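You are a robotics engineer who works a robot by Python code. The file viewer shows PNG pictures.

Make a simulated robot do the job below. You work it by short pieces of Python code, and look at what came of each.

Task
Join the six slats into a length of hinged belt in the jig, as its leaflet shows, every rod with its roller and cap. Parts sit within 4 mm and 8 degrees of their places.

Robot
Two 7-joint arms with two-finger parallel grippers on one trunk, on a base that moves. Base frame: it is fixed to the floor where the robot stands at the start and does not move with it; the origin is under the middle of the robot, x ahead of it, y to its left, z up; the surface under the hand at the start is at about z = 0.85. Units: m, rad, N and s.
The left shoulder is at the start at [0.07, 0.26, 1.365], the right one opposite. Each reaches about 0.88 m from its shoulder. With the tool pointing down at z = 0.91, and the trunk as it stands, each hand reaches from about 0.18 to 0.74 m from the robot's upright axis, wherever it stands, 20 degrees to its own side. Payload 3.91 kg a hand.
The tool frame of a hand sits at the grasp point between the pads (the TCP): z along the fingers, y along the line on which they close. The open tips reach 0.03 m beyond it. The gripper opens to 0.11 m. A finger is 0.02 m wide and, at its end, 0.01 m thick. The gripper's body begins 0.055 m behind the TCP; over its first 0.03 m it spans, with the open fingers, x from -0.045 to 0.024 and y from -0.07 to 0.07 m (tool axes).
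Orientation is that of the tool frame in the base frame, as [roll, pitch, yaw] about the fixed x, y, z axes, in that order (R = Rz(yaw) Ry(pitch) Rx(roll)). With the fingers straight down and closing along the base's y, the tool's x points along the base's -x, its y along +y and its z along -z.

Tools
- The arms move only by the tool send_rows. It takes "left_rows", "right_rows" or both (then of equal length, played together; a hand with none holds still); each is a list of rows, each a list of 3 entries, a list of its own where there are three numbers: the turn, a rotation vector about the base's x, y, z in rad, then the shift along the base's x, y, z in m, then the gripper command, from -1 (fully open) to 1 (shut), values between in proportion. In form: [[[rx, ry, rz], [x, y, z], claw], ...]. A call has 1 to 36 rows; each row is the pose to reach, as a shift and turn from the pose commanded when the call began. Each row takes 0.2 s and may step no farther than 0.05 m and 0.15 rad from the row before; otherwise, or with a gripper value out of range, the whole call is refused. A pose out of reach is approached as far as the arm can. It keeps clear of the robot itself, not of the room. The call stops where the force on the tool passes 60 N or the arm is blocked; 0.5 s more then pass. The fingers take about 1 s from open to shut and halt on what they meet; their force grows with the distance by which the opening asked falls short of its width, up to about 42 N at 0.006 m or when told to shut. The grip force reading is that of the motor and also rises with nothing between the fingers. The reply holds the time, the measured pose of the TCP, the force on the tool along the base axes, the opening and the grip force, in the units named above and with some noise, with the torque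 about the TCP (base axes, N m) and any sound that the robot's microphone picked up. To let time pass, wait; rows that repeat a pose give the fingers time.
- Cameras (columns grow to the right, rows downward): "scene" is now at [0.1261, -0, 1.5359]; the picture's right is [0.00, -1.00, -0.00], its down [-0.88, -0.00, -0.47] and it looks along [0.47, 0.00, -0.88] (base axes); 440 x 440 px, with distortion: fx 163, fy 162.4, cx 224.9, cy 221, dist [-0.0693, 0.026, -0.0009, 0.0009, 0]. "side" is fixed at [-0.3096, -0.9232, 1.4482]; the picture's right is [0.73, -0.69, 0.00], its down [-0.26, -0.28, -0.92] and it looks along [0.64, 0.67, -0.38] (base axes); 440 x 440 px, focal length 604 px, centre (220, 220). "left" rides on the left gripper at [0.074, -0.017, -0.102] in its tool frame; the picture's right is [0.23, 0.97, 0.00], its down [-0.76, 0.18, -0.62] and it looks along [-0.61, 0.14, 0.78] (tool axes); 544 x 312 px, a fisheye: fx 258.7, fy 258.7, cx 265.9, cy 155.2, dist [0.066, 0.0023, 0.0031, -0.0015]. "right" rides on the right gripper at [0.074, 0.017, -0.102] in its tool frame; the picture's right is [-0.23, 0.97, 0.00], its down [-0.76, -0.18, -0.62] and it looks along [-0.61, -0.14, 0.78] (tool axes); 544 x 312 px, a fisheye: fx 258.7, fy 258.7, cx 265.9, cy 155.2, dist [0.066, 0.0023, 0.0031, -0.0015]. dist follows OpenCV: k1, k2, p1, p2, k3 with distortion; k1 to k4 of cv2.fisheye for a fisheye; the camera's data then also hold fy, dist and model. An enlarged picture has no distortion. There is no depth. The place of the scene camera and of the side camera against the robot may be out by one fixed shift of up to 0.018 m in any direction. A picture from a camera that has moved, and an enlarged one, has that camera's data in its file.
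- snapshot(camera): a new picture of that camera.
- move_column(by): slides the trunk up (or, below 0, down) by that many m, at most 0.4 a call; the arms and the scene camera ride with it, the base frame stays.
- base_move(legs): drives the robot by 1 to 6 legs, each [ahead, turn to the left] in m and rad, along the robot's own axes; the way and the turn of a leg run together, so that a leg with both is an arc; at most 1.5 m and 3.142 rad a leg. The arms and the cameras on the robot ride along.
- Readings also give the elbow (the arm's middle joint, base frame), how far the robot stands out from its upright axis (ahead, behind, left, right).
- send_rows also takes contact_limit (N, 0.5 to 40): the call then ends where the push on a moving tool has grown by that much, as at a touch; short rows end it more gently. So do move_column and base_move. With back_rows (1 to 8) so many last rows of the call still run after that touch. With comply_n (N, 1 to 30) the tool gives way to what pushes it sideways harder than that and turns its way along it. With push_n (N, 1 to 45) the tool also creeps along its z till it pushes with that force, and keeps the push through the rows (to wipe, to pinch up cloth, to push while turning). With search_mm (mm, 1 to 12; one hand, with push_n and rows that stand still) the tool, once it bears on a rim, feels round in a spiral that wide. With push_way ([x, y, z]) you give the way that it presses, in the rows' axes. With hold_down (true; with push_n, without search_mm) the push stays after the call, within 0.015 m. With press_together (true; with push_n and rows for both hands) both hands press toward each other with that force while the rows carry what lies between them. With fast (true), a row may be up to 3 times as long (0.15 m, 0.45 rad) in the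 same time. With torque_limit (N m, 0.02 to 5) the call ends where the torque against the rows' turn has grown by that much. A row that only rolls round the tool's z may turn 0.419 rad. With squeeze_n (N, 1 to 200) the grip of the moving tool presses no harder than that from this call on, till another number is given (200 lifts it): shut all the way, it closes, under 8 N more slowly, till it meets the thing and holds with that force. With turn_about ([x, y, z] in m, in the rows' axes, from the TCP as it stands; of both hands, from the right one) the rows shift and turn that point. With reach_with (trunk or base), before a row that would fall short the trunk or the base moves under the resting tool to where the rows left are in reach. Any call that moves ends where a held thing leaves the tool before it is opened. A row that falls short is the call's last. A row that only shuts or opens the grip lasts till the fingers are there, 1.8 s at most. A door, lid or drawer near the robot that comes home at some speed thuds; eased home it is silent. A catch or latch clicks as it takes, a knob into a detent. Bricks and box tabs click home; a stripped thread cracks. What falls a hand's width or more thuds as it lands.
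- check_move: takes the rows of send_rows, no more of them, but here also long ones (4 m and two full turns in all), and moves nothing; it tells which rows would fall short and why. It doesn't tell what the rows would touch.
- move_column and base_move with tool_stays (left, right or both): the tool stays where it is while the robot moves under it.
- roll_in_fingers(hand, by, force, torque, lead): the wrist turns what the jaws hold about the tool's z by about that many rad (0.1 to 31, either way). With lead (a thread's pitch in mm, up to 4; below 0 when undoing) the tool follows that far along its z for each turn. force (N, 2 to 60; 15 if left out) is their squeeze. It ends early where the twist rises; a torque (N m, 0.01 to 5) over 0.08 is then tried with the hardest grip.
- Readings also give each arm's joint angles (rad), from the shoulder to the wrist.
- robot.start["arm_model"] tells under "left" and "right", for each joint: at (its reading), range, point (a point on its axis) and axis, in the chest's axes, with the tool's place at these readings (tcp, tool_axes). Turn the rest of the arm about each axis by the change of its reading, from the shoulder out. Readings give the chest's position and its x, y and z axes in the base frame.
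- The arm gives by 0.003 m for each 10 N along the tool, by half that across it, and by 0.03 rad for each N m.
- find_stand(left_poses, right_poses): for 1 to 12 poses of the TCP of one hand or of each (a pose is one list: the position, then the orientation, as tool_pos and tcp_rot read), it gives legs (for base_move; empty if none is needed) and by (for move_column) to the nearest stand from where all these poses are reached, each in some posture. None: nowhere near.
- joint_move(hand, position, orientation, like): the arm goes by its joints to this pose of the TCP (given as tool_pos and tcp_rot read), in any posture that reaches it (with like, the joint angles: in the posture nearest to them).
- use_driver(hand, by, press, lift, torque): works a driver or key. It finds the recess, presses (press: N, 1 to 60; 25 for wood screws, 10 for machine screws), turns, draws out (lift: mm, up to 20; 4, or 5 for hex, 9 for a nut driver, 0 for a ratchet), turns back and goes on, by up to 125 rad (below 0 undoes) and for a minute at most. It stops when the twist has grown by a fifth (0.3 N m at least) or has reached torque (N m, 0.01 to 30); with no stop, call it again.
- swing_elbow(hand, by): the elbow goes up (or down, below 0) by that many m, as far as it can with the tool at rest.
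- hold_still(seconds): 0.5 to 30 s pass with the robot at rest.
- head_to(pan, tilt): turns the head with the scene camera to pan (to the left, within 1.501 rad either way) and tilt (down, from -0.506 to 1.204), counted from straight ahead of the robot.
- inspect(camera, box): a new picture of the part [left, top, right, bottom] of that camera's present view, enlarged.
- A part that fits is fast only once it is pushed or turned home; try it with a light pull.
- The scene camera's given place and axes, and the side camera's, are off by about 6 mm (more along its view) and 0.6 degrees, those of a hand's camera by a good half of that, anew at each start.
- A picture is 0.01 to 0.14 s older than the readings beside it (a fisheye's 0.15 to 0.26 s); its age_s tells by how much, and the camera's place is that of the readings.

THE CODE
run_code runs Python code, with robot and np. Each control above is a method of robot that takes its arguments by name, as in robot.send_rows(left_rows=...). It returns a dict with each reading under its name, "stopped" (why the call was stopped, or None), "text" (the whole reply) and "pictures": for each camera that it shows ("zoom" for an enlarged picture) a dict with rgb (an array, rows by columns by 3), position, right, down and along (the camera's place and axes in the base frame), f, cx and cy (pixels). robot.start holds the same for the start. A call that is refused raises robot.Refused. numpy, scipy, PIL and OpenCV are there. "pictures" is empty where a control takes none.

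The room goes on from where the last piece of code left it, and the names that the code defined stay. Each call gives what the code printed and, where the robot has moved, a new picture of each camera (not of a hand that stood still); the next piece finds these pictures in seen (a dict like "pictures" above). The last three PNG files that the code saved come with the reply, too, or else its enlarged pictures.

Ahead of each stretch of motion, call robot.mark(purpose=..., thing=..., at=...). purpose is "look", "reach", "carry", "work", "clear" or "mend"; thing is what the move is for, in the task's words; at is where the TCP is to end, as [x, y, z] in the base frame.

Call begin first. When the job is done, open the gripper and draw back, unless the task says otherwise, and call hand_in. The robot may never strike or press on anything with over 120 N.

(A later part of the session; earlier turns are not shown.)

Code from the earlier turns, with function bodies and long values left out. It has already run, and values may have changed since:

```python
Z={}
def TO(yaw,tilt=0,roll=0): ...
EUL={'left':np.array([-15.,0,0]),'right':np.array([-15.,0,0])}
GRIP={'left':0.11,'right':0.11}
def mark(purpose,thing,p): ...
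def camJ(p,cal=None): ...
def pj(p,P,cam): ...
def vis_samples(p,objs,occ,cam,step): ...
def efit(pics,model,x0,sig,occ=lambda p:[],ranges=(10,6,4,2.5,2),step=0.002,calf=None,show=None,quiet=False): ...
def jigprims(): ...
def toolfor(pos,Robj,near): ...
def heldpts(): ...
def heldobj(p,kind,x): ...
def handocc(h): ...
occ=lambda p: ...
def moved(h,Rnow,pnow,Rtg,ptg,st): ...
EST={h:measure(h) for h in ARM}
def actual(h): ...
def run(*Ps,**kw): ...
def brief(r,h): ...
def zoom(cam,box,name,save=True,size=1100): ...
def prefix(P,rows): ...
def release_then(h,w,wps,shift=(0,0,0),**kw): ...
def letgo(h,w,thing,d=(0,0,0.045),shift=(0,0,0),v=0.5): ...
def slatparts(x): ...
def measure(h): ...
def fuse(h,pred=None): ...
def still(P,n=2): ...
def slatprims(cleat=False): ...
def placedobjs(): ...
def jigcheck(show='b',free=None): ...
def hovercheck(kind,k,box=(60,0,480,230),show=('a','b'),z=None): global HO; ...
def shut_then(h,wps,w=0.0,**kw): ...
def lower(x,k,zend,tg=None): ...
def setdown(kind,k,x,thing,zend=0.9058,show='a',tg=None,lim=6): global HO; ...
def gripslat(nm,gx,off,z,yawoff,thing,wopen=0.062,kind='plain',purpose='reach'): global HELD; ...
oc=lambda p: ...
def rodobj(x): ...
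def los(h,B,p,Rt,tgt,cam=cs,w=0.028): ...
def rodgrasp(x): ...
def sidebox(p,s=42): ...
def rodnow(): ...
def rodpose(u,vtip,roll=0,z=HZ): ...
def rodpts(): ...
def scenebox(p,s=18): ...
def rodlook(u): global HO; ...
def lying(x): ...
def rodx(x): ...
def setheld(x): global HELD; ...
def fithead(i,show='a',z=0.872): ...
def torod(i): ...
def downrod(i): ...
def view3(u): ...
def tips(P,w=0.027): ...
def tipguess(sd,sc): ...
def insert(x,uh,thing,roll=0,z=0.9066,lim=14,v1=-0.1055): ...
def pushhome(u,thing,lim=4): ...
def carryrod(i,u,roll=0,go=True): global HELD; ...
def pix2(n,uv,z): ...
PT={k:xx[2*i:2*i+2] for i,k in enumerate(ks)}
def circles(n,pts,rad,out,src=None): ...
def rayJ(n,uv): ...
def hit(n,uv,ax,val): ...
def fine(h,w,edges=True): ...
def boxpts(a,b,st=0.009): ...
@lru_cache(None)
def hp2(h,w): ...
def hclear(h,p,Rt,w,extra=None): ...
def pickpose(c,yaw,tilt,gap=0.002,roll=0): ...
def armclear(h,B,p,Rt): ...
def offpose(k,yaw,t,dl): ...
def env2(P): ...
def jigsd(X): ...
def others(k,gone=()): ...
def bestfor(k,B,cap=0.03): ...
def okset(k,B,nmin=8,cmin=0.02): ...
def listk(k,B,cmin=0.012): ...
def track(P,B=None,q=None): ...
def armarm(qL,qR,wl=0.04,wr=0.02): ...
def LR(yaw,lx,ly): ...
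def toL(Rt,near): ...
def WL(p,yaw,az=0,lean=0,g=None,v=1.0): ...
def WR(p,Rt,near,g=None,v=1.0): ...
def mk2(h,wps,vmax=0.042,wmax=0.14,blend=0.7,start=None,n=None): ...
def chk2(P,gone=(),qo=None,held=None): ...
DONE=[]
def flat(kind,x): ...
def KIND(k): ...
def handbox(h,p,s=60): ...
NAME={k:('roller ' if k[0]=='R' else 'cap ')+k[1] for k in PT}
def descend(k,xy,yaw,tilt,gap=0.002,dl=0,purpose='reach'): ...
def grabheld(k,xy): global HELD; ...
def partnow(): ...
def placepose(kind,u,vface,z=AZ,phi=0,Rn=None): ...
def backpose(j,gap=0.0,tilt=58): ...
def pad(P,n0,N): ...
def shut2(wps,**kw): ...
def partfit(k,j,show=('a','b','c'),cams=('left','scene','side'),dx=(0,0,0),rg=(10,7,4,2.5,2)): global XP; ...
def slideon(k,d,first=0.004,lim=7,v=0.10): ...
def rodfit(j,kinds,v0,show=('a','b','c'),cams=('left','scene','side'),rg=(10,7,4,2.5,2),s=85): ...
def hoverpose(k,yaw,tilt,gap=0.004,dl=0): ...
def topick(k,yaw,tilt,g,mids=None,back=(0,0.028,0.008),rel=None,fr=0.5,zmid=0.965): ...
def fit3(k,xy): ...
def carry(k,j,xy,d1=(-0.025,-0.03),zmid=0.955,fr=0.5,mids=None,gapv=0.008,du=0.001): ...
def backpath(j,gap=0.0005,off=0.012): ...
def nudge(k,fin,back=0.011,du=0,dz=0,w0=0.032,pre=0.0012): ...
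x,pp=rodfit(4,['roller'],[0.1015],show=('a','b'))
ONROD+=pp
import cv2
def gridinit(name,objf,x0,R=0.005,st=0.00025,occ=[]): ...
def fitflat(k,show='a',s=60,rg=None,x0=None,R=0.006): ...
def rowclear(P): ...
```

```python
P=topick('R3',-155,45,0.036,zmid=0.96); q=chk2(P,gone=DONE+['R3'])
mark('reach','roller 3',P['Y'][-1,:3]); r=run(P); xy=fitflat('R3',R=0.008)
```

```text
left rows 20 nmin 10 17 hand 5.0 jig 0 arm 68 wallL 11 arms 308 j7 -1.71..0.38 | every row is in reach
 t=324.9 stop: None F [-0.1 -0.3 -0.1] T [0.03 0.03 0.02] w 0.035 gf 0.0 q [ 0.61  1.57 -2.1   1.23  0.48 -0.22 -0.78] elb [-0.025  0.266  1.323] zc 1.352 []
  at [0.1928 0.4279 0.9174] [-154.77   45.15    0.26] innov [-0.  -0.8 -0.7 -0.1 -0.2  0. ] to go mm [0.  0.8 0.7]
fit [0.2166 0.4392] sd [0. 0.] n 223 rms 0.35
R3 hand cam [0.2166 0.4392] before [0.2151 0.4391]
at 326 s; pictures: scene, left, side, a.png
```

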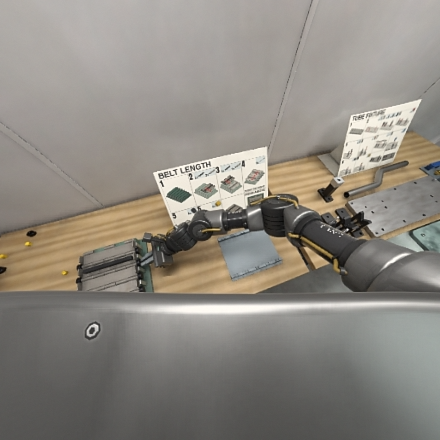

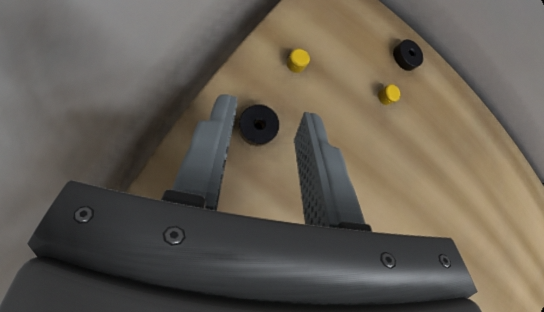

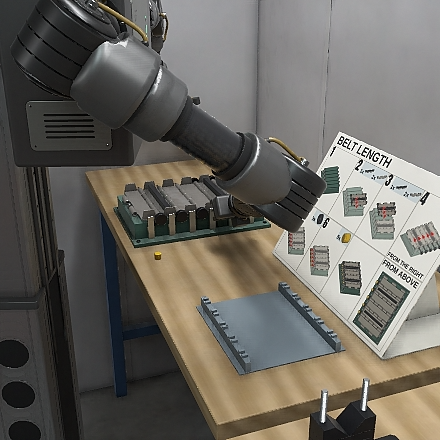

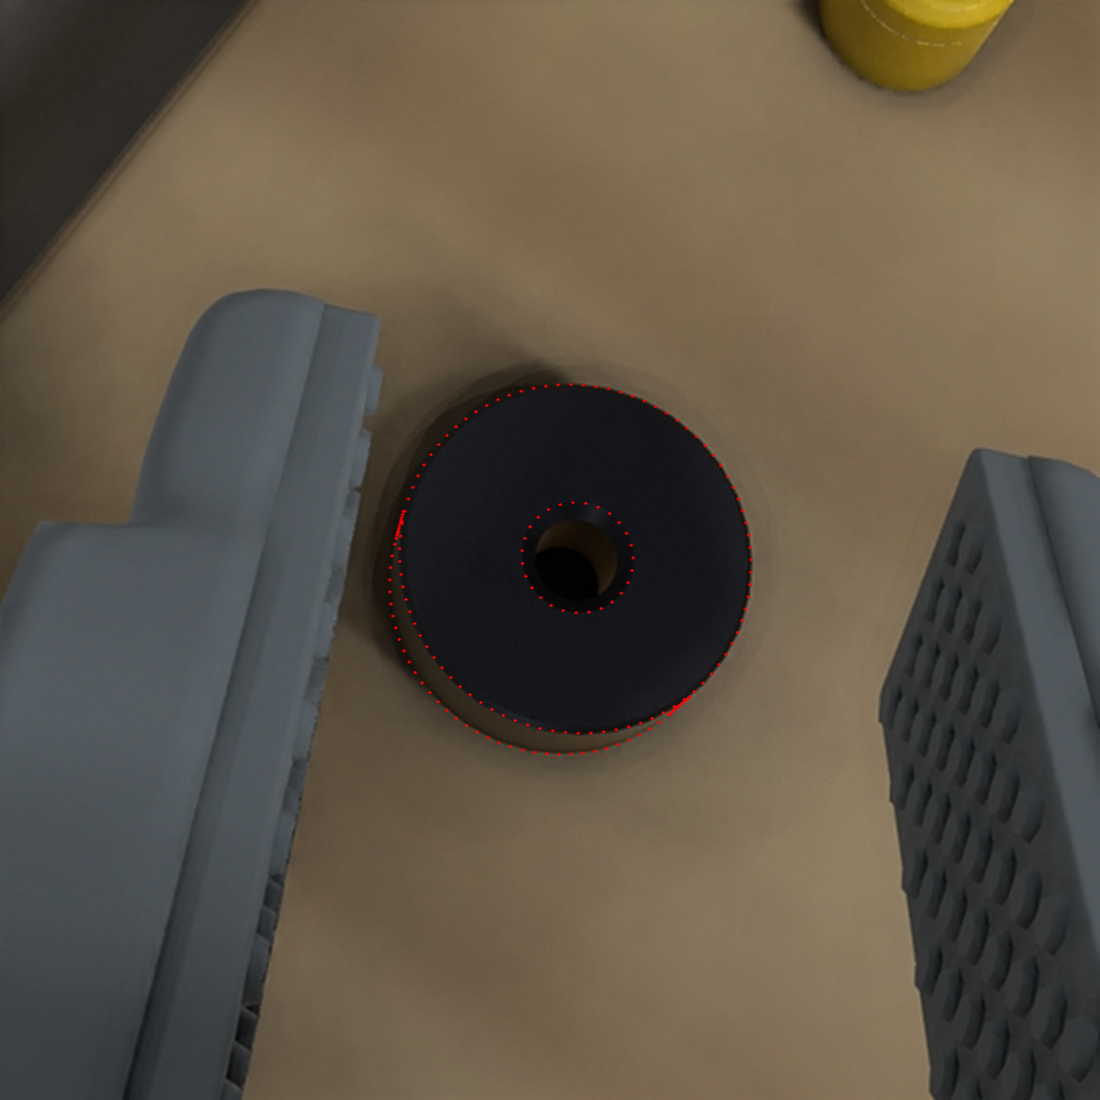

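```python
xy=descend('R3',xy,-155,45,gap=0.004); x3=fit3('R3',xy)
PL=carry('R3',3,xy,d1=(-0.022,-0.033)); PRt=backpath(3); N=len(PL['Y']); PRt=pad(PRt,N-len(PRt['Y'])-4,N)
q=chk2(PL,gone=DONE+['R3']); q2=chk2(PRt,gone=DONE+['R3']); rowclear(PL)
```

```text
t=328.8 stop: None F [ 0.  -0.3  0.8] T [-0.02  0.04  0.03] w 0.035 gf 0.0 q [ 0.55  1.45 -2.12  1.06  0.5  -0.2  -0.68] elb [-0.007  0.257  1.283] zc 1.352 []
  at [0.204  0.4333 0.8844] [-155.     44.63    0.03] innov [ 0.  -0.   1.9 -0.2  0.3 -0. ] to go mm [-0.   0.  -1.9]
fit [0.2165 0.4395] sd [0. 0.] n 218 rms 0.45
R3 hand cam [0.2165 0.4395] before [0.2151 0.4391]
corner-axis mm: along -0.2 across 0.3 height 5.8
fit [ 0.2169  0.4393 -0.0011] sd [0.0001 0.     0.0003] n 219 rms 0.57
3d fit [ 0.2169  0.4393 -0.0011] corner over bench mm 6.9
held [-0.0102  0.      0.0302] [ 0.7026  0.     -0.7116]
left rows 27 nmin 10 3 hand 25.1 jig 24 arm 59 jig 5 arms 307 j7 -1.77..-0.32 | every row is in reach
right rows 27 nmin 21 0 hand -2.4 jig 0 arm 66 leaf 0 arms 282 j7 -2.27..-2.24 | every row is in reach
['35 wallL', '35 wallL', '35 wallL', '38 wallL', '44 wallL', '51 wallL', '58 wallL', '66 wallL', '75 wallL', '79 wallL', '79 wallL', '80 wallL', '82 wallL', '85 wallL', '90 wallL', '96 wallL', '103 wallL', '112 table', '107 table', '103 table', '92 table', '79 table', '71 table', '67 table', '66 table', '66 table', '66 table']
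at 333 s; pictures: scene, left, side, a.png
```

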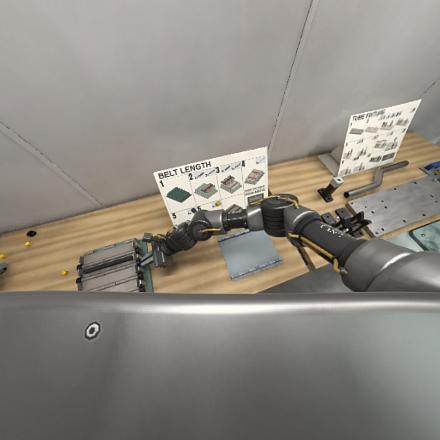

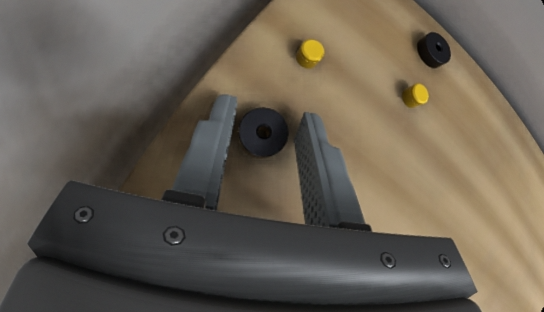

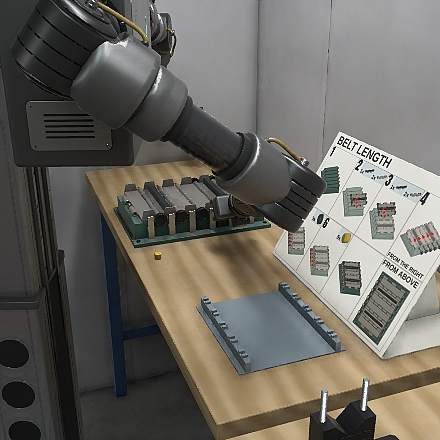

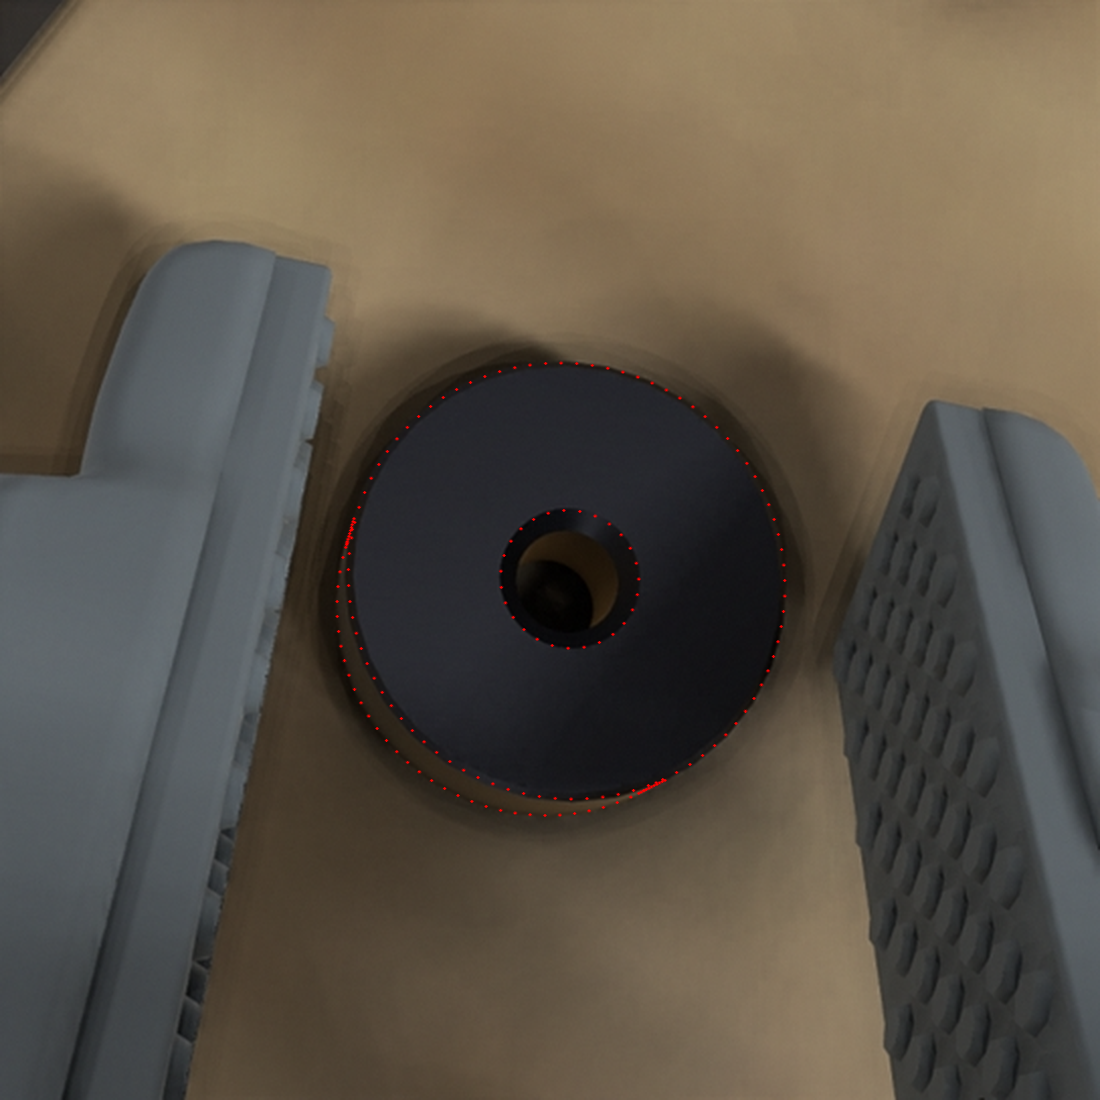

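```python
def carry2(k,j,xy,adj=(0,0,0),**kw):
    p0,R0=EST['left']; EST['left']=(p0+np.array(adj),R0)
    try: P=carry(k,j,xy,**kw)
    finally: EST['left']=(p0,R0)
    P['p0']=p0
    if np.any(adj): y=P['Y'][0].copy(); y[6]=GRIP['left']; P=prefix(P,[y])
    return P
PL=carry2('R3',3,xy,adj=(0,0,-0.002),d1=(-0.022,-0.033)); PRt=backpath(3); N=len(PL['Y']); PRt=pad(PRt,N-len(PRt['Y'])-4,N)
mark('carry','roller 3',PL['Y'][-1,:3]); r=run(PL,PRt)
if not r['stopped']: x=partfit('R3',3,cams=('left','side'),show=('a','b'),dx=(-0.0015,-0.001,0))
```

```text
held [-0.0088  0.      0.0288] [ 0.7026  0.     -0.7116]
 t=339.7 stop: None F [-0.1 -0.3 -0.1] T [ 0.03  0.   -0.03] w 0.026 gf 41.6 q [ 0.7   1.71 -2.15  1.66  0.13  0.77  0.37] elb [-0.059  0.279  1.357] zc 1.3485 []
  at [0.0009 0.1654 0.9193] [-89.97 -45.32   0.02] innov [ 0.5  0.7 -0.8  0.  -0.   0. ] to go mm [-0.5 -0.7  0.8]
 t=339.7 stop: None F [-0.3 -0.  -0.9] T [-0.03 -0.01  0.02] w 0.0069 gf 0.1 q [ 0.87 -0.14 -1.85  1.51 -0.36 -0.18 -2.26] elb [-0.039 -0.594  1.107] zc 1.3485 []
  at [ 0.0002 -0.1411  0.9135] [269.92  58.21  -0.03] innov [ 0.8  1.2  0.2  0.2  0.  -0.1] to go mm [-0.8 -1.2 -0.2]
pred [-0.0006  0.1377  0.9053 -0.0473  0.0456]
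rel [-0.0007  0.1372  0.9038  0.3957  1.6734 -0.0005 -0.0005] dcam {'left': [-2.2, -0.9, 1.3, -0.1, 4.0, 3.1], 'side': [0.9, 0.1, -0.7, 0.2, -0.3, -1.9]}
face v 0.1315  du -0.1 dz -2.3 mm
at 341 s; pictures: scene, right, left, side, a.png, b.png
```

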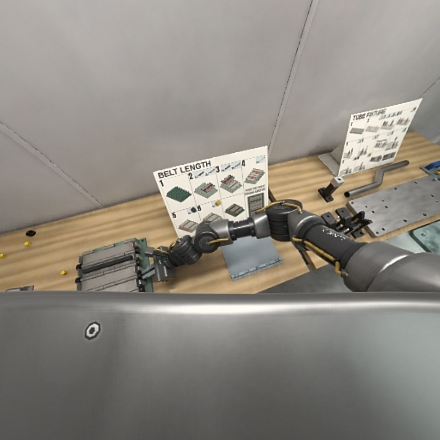

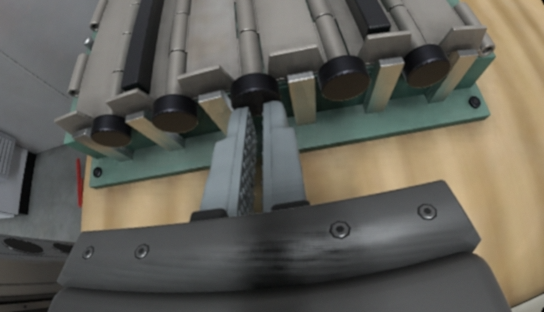

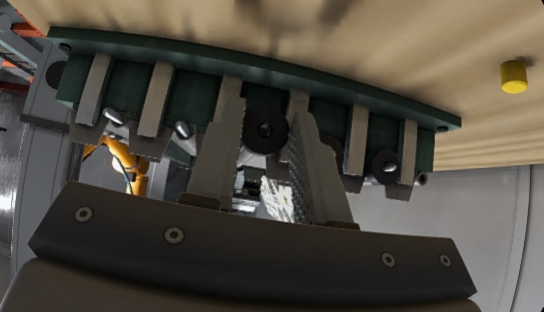

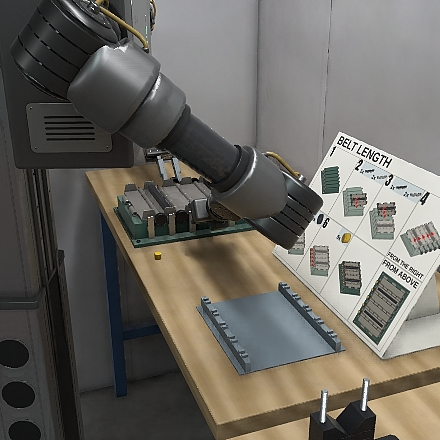

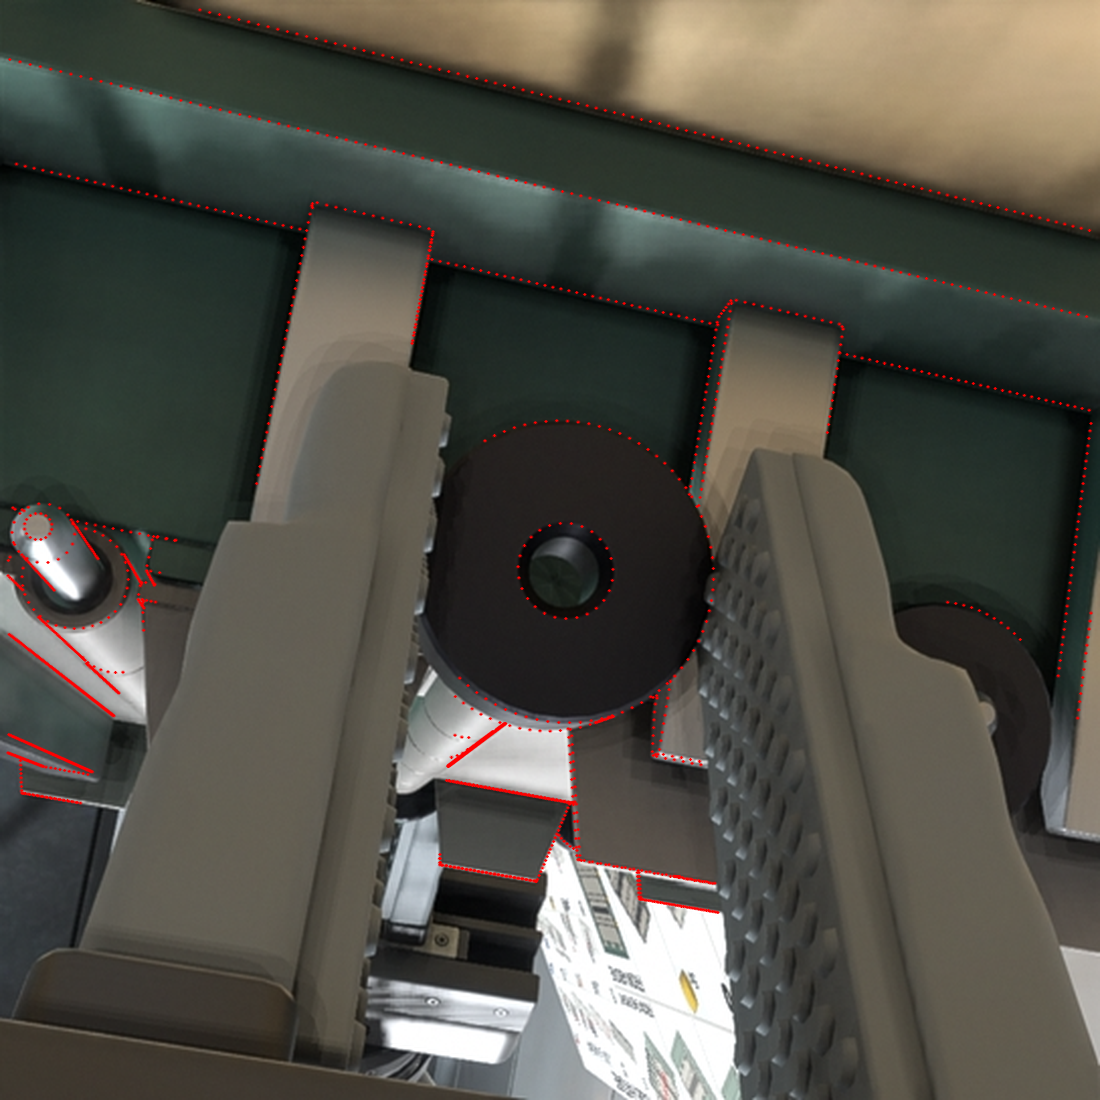

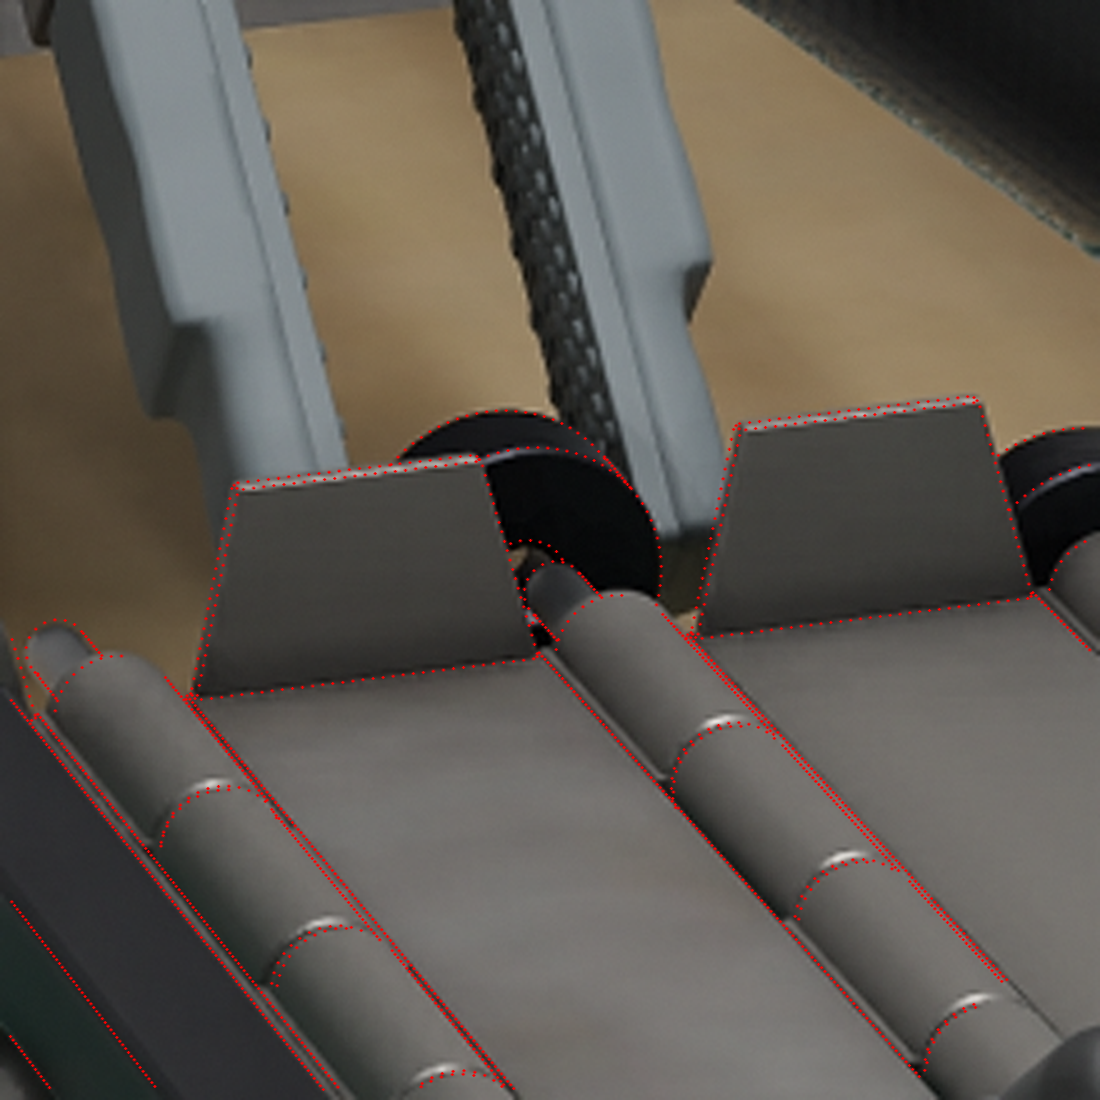

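```python
def corner(): t,Rt=EST['left']; return t+Rt@[-0.0103,0,0.03]
def nudge(k,w0=0.033,du=0,dz=0):
    p0,R0=EST['left']; e=EUL['left'].copy(); q=lambda dv,w:np.r_[p0+[du,dv,dz],e,w]; Ro,po=partnow(); c=corner()
    back=po[1]+0.0057+0.004-c[1]; fin=0.1137-c[1]; print('back %.4f fin %.4f corner %.4f'%(back,fin,c[1]))
    Y=[np.r_[p0,e,w0]]+[q(dv,w0) for dv in(back*0.45,back*0.9,back)]+[q(back,0.013)]+[q(dv,0.013) for dv in np.r_[back+(fin-back)*np.array([.3,.6,.85,1]),fin,fin]]
    P=dict(h='left',p0=p0,R0=R0,Y=np.array(Y)); mark('work',NAME[k],P['Y'][-1,:3]); return run(P,contact_limit=6)
r=slideon('R3',[0.0002,-0.0225,0.0018],first=0.003,lim=6,v=0.11); print(r['left_contact_force'],corner())
if not r['stopped'] and corner()[1]>0.1115:
    r=nudge('R3'); x,pp=rodfit(3,['roller'],[0.1015],show=('a','b'),cams=('left','side'))
else: x=partfit('R3',3,cams=('left','side'),show=('a','b'))
```

```text
t=342.5 stop: None F [-0.7 -0.3 -1.9] T [ 0.04 -0.    0.03] w 0.026 gf 42.0 q [ 0.7   1.72 -2.1   1.74  0.09  0.7   0.36] elb [-0.062  0.278  1.361] zc 1.3485 []
  at [0.0011 0.1417 0.9218] [-89.97 -45.21   0.09] innov [ 0.  -1.2  0.7  0.1 -0.   0. ] to go mm [-0.   1.2 -0.7]
[-0.8, 0.0, -1.9] [0.0012 0.1132 0.908 ]
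back 0.0116 fin 0.0005 corner 0.1132
 t=345.8 stop: None F [ 0.1 -0.3 -0.6] T [-0.03 -0.02 -0.01] w 0.013 gf 0.0 q [ 0.69  1.72 -2.1   1.74  0.09  0.7   0.36] elb [-0.06   0.281  1.36 ] zc 1.3485 []
  at [0.0011 0.1437 0.9218] [-89.97 -45.32   0.02] innov [ 0.   1.5  0.  -0.1  0.  -0. ] to go mm [-0.  -1.5  0. ]
rel [-0.0003  0.9056  0.1007] dcam {'left': [-1.6, -0.3, 1.8, 1.0, 0.8, 3.8], 'side': [1.4, -0.4, 0.0, -0.1, -0.8, -1.7]}
at 347 s; pictures: scene, left, side, a.png, b.png
```

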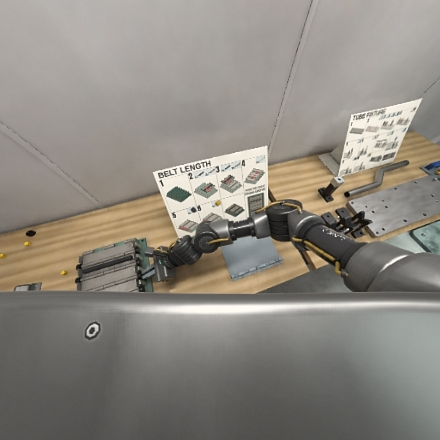

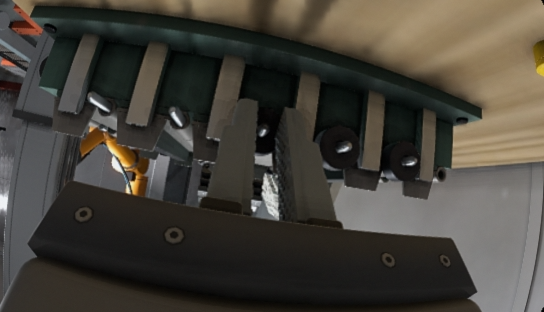

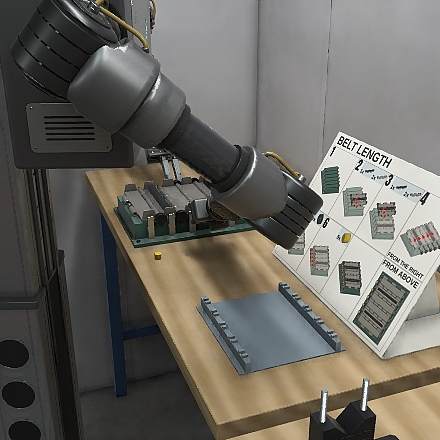

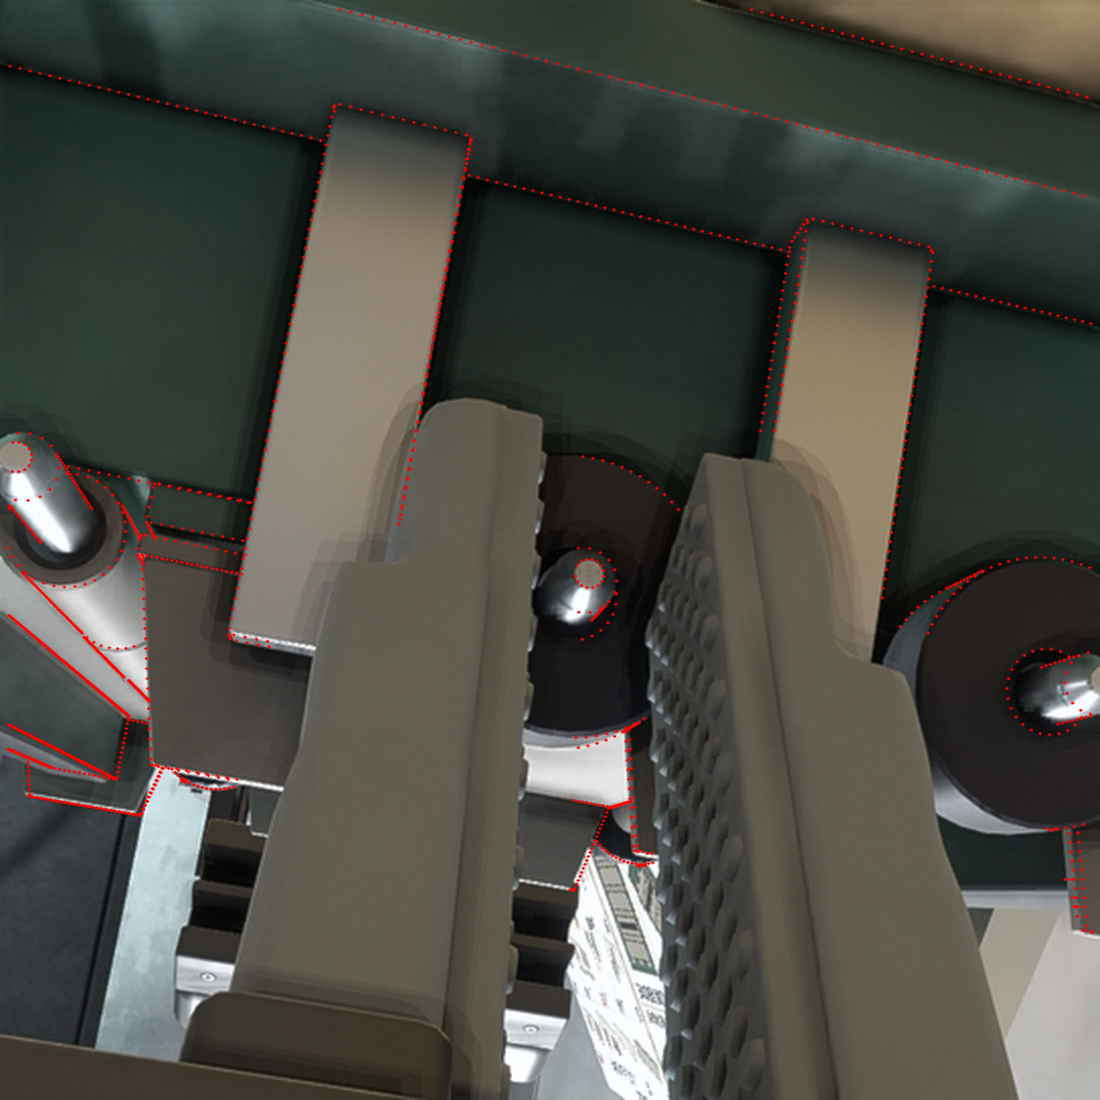

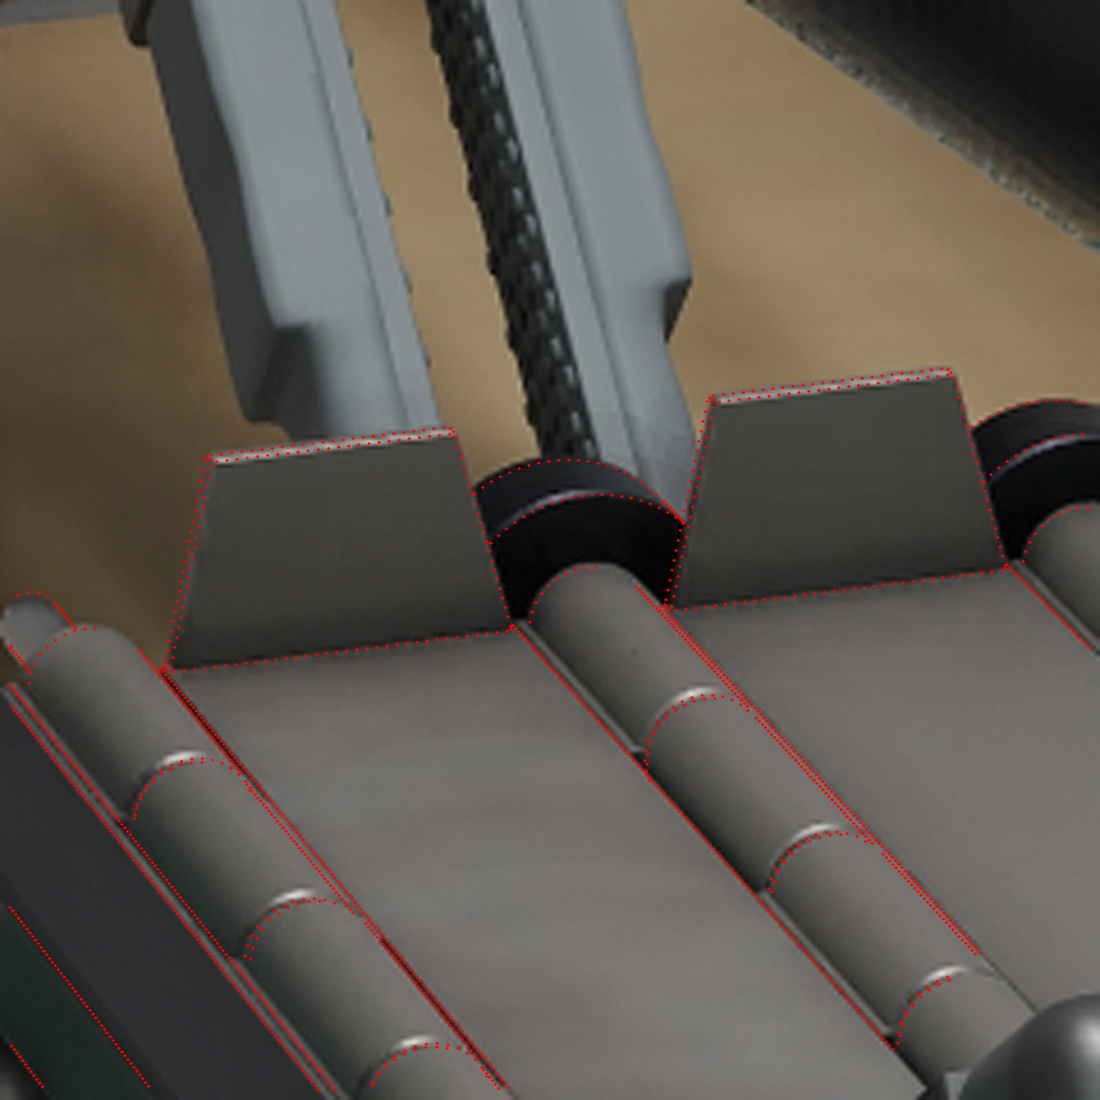

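```python
DONE.append('R3'); ONROD+=pp
P=topick('R4',-180,44,0.036,zmid=0.965); q=chk2(P,gone=DONE+['R4']); rowclear(P)
p,Rt=pickpose(PT['R4'],-180,44,0.003); print(hclear('left',p,Rt,0.036,extra={'C3':(PT['C3'],0.008,0.014),'C4':(PT['C4'],0.008,0.014)}))
P2=topick('R4',-170,44,0.036,zmid=0.965); q=chk2(P2,gone=DONE+['R4']);p,Rt=pickpose(PT['R4'],-170,44,0.003); print(hclear('left',p,Rt,0.036,extra={'C3':(PT['C3'],0.008,0.014),'C4':(PT['C4'],0.008,0.014)}))
```

```text
left rows 22 nmin 10 15 hand 7.2 jig 0 arm 64 wallL 13 arms 279 j7 -1.26..0.37 | every row is in reach
['69 table', '73 table', '79 table', '89 table', '101 table', '104 table', '108 table', '113 table', '116 wallL', '110 wallL', '106 wallL', '102 wallL', '100 wallL', '99 wallL', '98 wallL', '96 table', '83 wallB', '65 wallB', '51 wallB', '45 wallB', '45 wallB', '45 wallB']
(np.float64(0.02748216200154971), 'C3')
left rows 21 nmin 6 15 hand 7.3 jig 0 arm 81 wallL 11 arms 279 j7 -1.44..0.37 | every row is in reach
(np.float64(0.023546291696561358), 'C3')
at 351 s; pictures: scene, side
```

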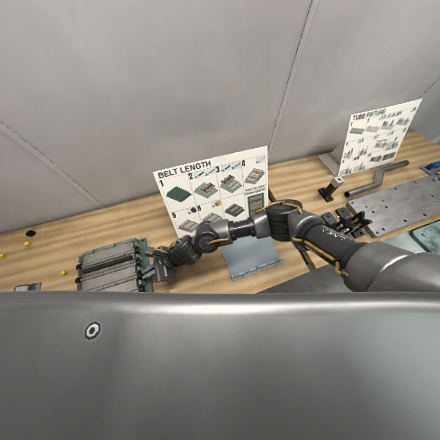

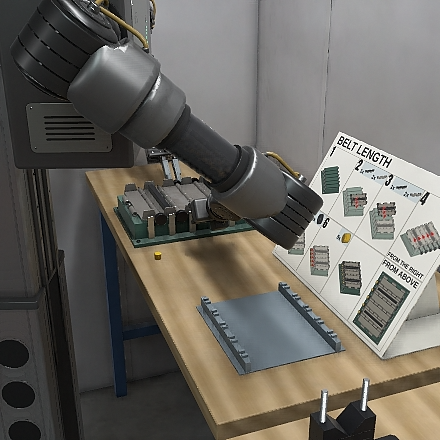

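```python
mark('reach','roller 4',P['Y'][-1,:3]); r=run(P); xy=fitflat('R4',R=0.008)
```

```text
t=356.7 stop: None F [-0.6  0.2  0.3] T [ 0.02  0.01 -0.01] w 0.0356 gf 0.1 q [ 0.57  1.4  -1.66  0.89  0.25  0.26 -1.18] elb [0.015 0.241 1.268] zc 1.3485 []
  at [0.3324 0.3659 0.9176] [-179.92   44.06   -0.15] innov [-1.2 -0.8 -0.9  0.1 -0.1  0.2] to go mm [1.2 0.8 0.9]
fit [0.3575 0.3681] sd [0. 0.] n 221 rms 0.49
R4 hand cam [0.3575 0.3681] before [0.3576 0.3667]
at 357 s; pictures: scene, left, side, a.png
```

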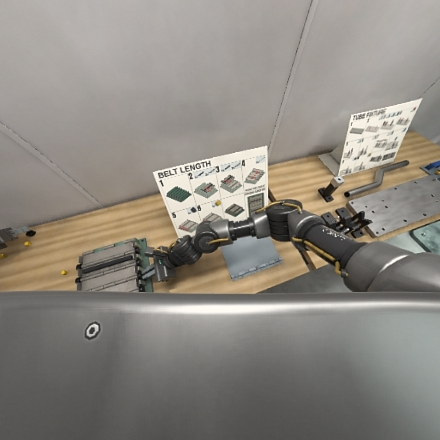

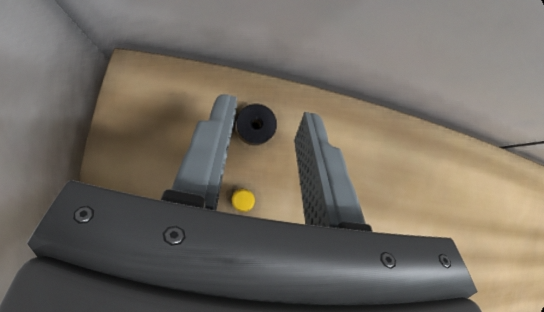

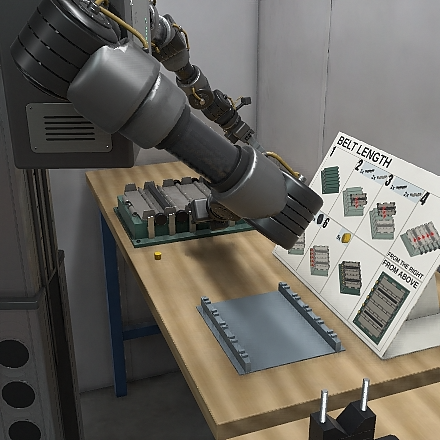

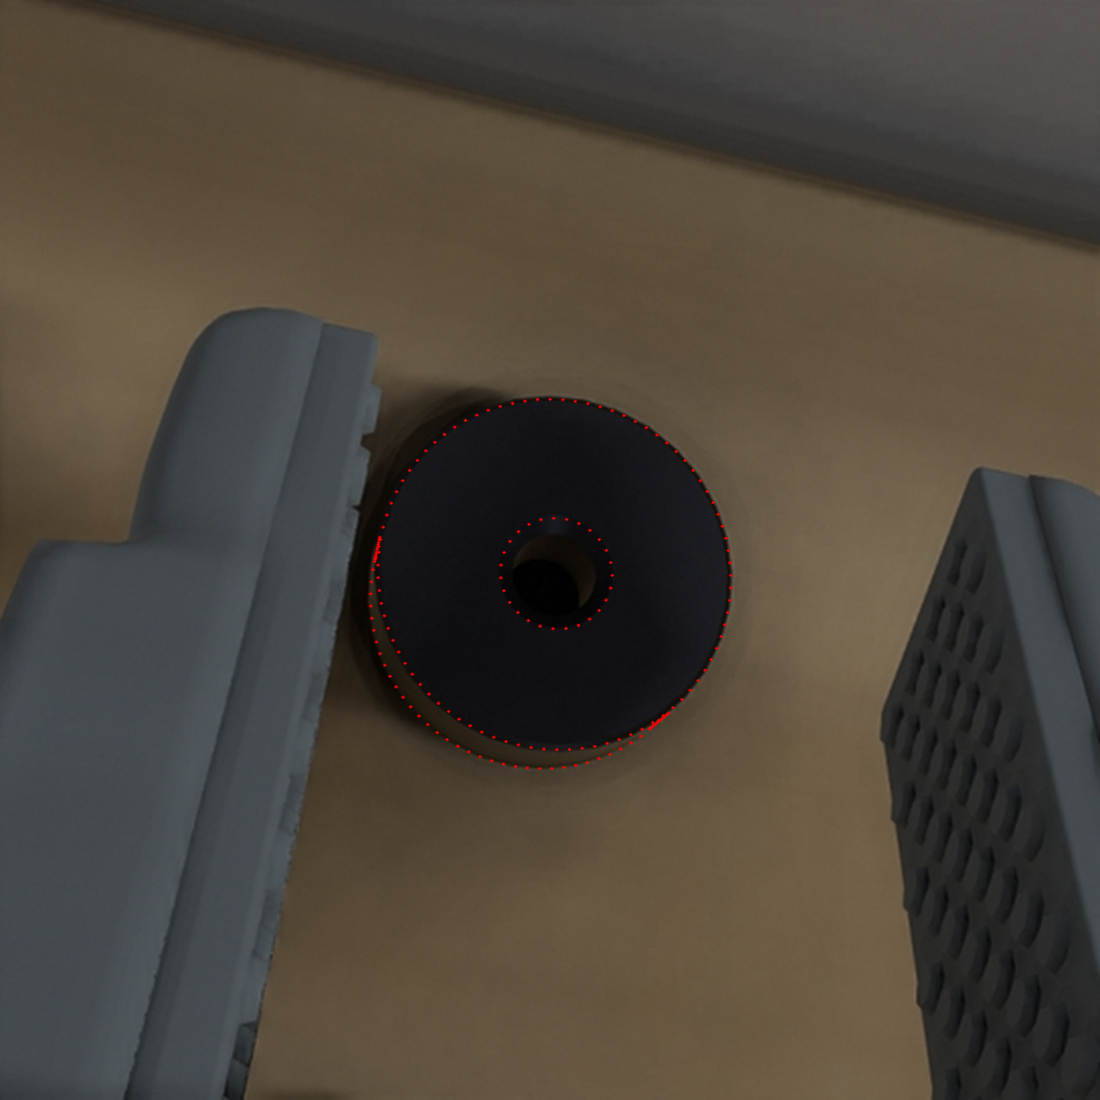

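```python
xy=descend('R4',xy,-180,44,gap=0.003); x3=fit3('R4',xy)
PL=carry2('R4',2,xy,d1=(-0.018,-0.04)); PRt=backpath(2,gap=0.001); N=len(PL['Y']); PRt=pad(PRt,N-len(PRt['Y'])-4,N)
q=chk2(PL,gone=DONE+['R4']); q2=chk2(PRt,gone=DONE+['R4'])
```

```text
t=358.9 stop: None F [-0.5  0.1 -0.9] T [ 0.03 -0.03  0.  ] w 0.0356 gf 0.1 q [ 0.5   1.24 -1.62  0.6   0.3   0.38 -1.13] elb [0.025 0.212 1.214] zc 1.3485 []
  at [0.346  0.3688 0.8814] [-180.27   43.89    0.03] innov [ 2.2  0.7 -0.3 -0.   0.1 -0.3] to go mm [-2.2 -0.7  0.3]
fit [0.3595 0.3674] sd [0. 0.] n 218 rms 0.38
R4 hand cam [0.3595 0.3674] before [0.3576 0.3667]
corner-axis mm: along -0.0 across -1.4 height 2.6
fit [ 0.3595  0.3674 -0.0001] sd [0.     0.     0.0002] n 219 rms 0.41
3d fit [ 0.3595  0.3674 -0.0001] corner over bench mm 2.7
held [-0.0081  0.      0.0278] [ 0.6933  0.     -0.7207]
left rows 29 nmin 8 9 hand 21.9 jig 26 arm 82 wallL 13 arms 263 j7 -1.19..0.29 | every row is in reach
right rows 29 nmin 23 0 hand -2.9 jig 0 arm 59 table 22 arms 248 j7 -2.31..-2.26 | every row is in reach
at 359 s; pictures: scene, left, side, a.png
```

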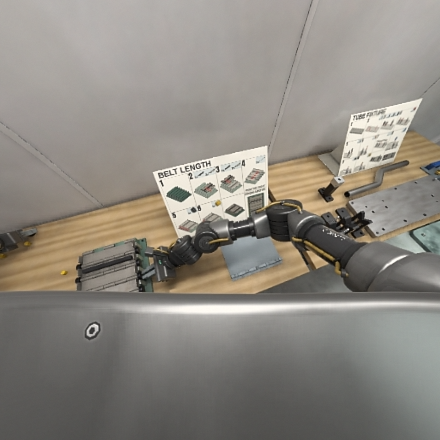

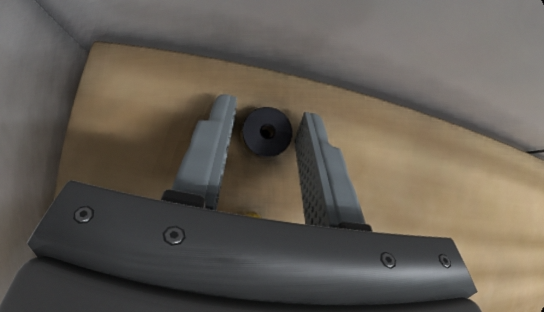

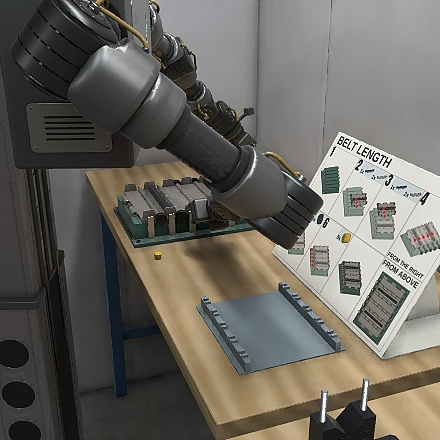

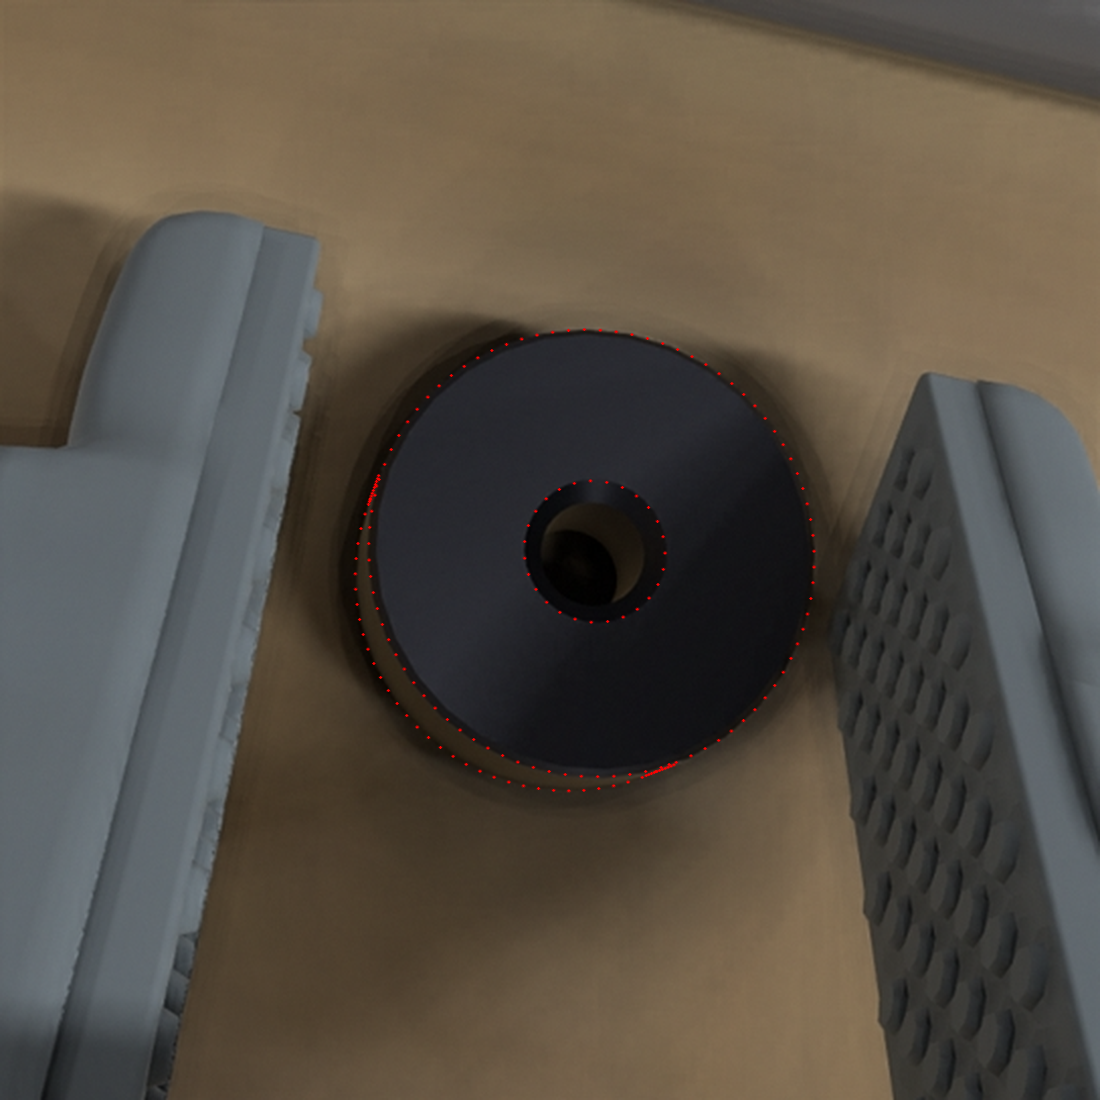

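```python
mark('carry','roller 4',PL['Y'][-1,:3]); r=run(PL,PRt)
if not r['stopped']: x=partfit('R4',2,cams=('left','side'),show=('a','b'),dx=(-0.0015,-0.001,-0.0007))
```

```text
t=365.2 stop: None F [-0.1 -0.2  0. ] T [ 0.01  0.01 -0.01] w 0.0269 gf 42.2 q [ 0.62  1.7  -2.26  1.71  0.29  0.74  0.34] elb [-0.059  0.279  1.364] zc 1.3505 []
  at [-0.0493  0.1622  0.9193] [-89.97 -45.72  -0.44] innov [ 0.1 -1.5 -0.2  0.4  0.3 -0.3] to go mm [-0.1  1.5  0.2]
 t=365.2 stop: None F [-0.4 -0.7  0.3] T [ 0.04 -0.01 -0.03] w 0.0069 gf 0.0 q [ 0.82 -0.1  -1.89  1.65 -0.33 -0.31 -2.28] elb [-0.053 -0.605  1.088] zc 1.3505 []
  at [-0.0507 -0.1435  0.9138] [269.8   57.75  -0.38] innov [-0.3 -0.8  0.5 -0.2  0.2  0.1] to go mm [ 0.3  0.8 -0.5]
pred [-0.051   0.1355  0.905   0.2829  0.3886]
rel [-0.0512  0.1372  0.904   0.1879  1.0871 -0.0504 -0.0005] dcam {'left': [-2.0, -1.6, 0.6, -2.9, 3.8, 0.3], 'side': [0.6, -0.1, 0.3, 0.0, -0.2, -0.6]}
face v 0.1315  du -0.8 dz -2.1 mm
at 365 s; pictures: scene, right, left, side, a.png, b.png
```

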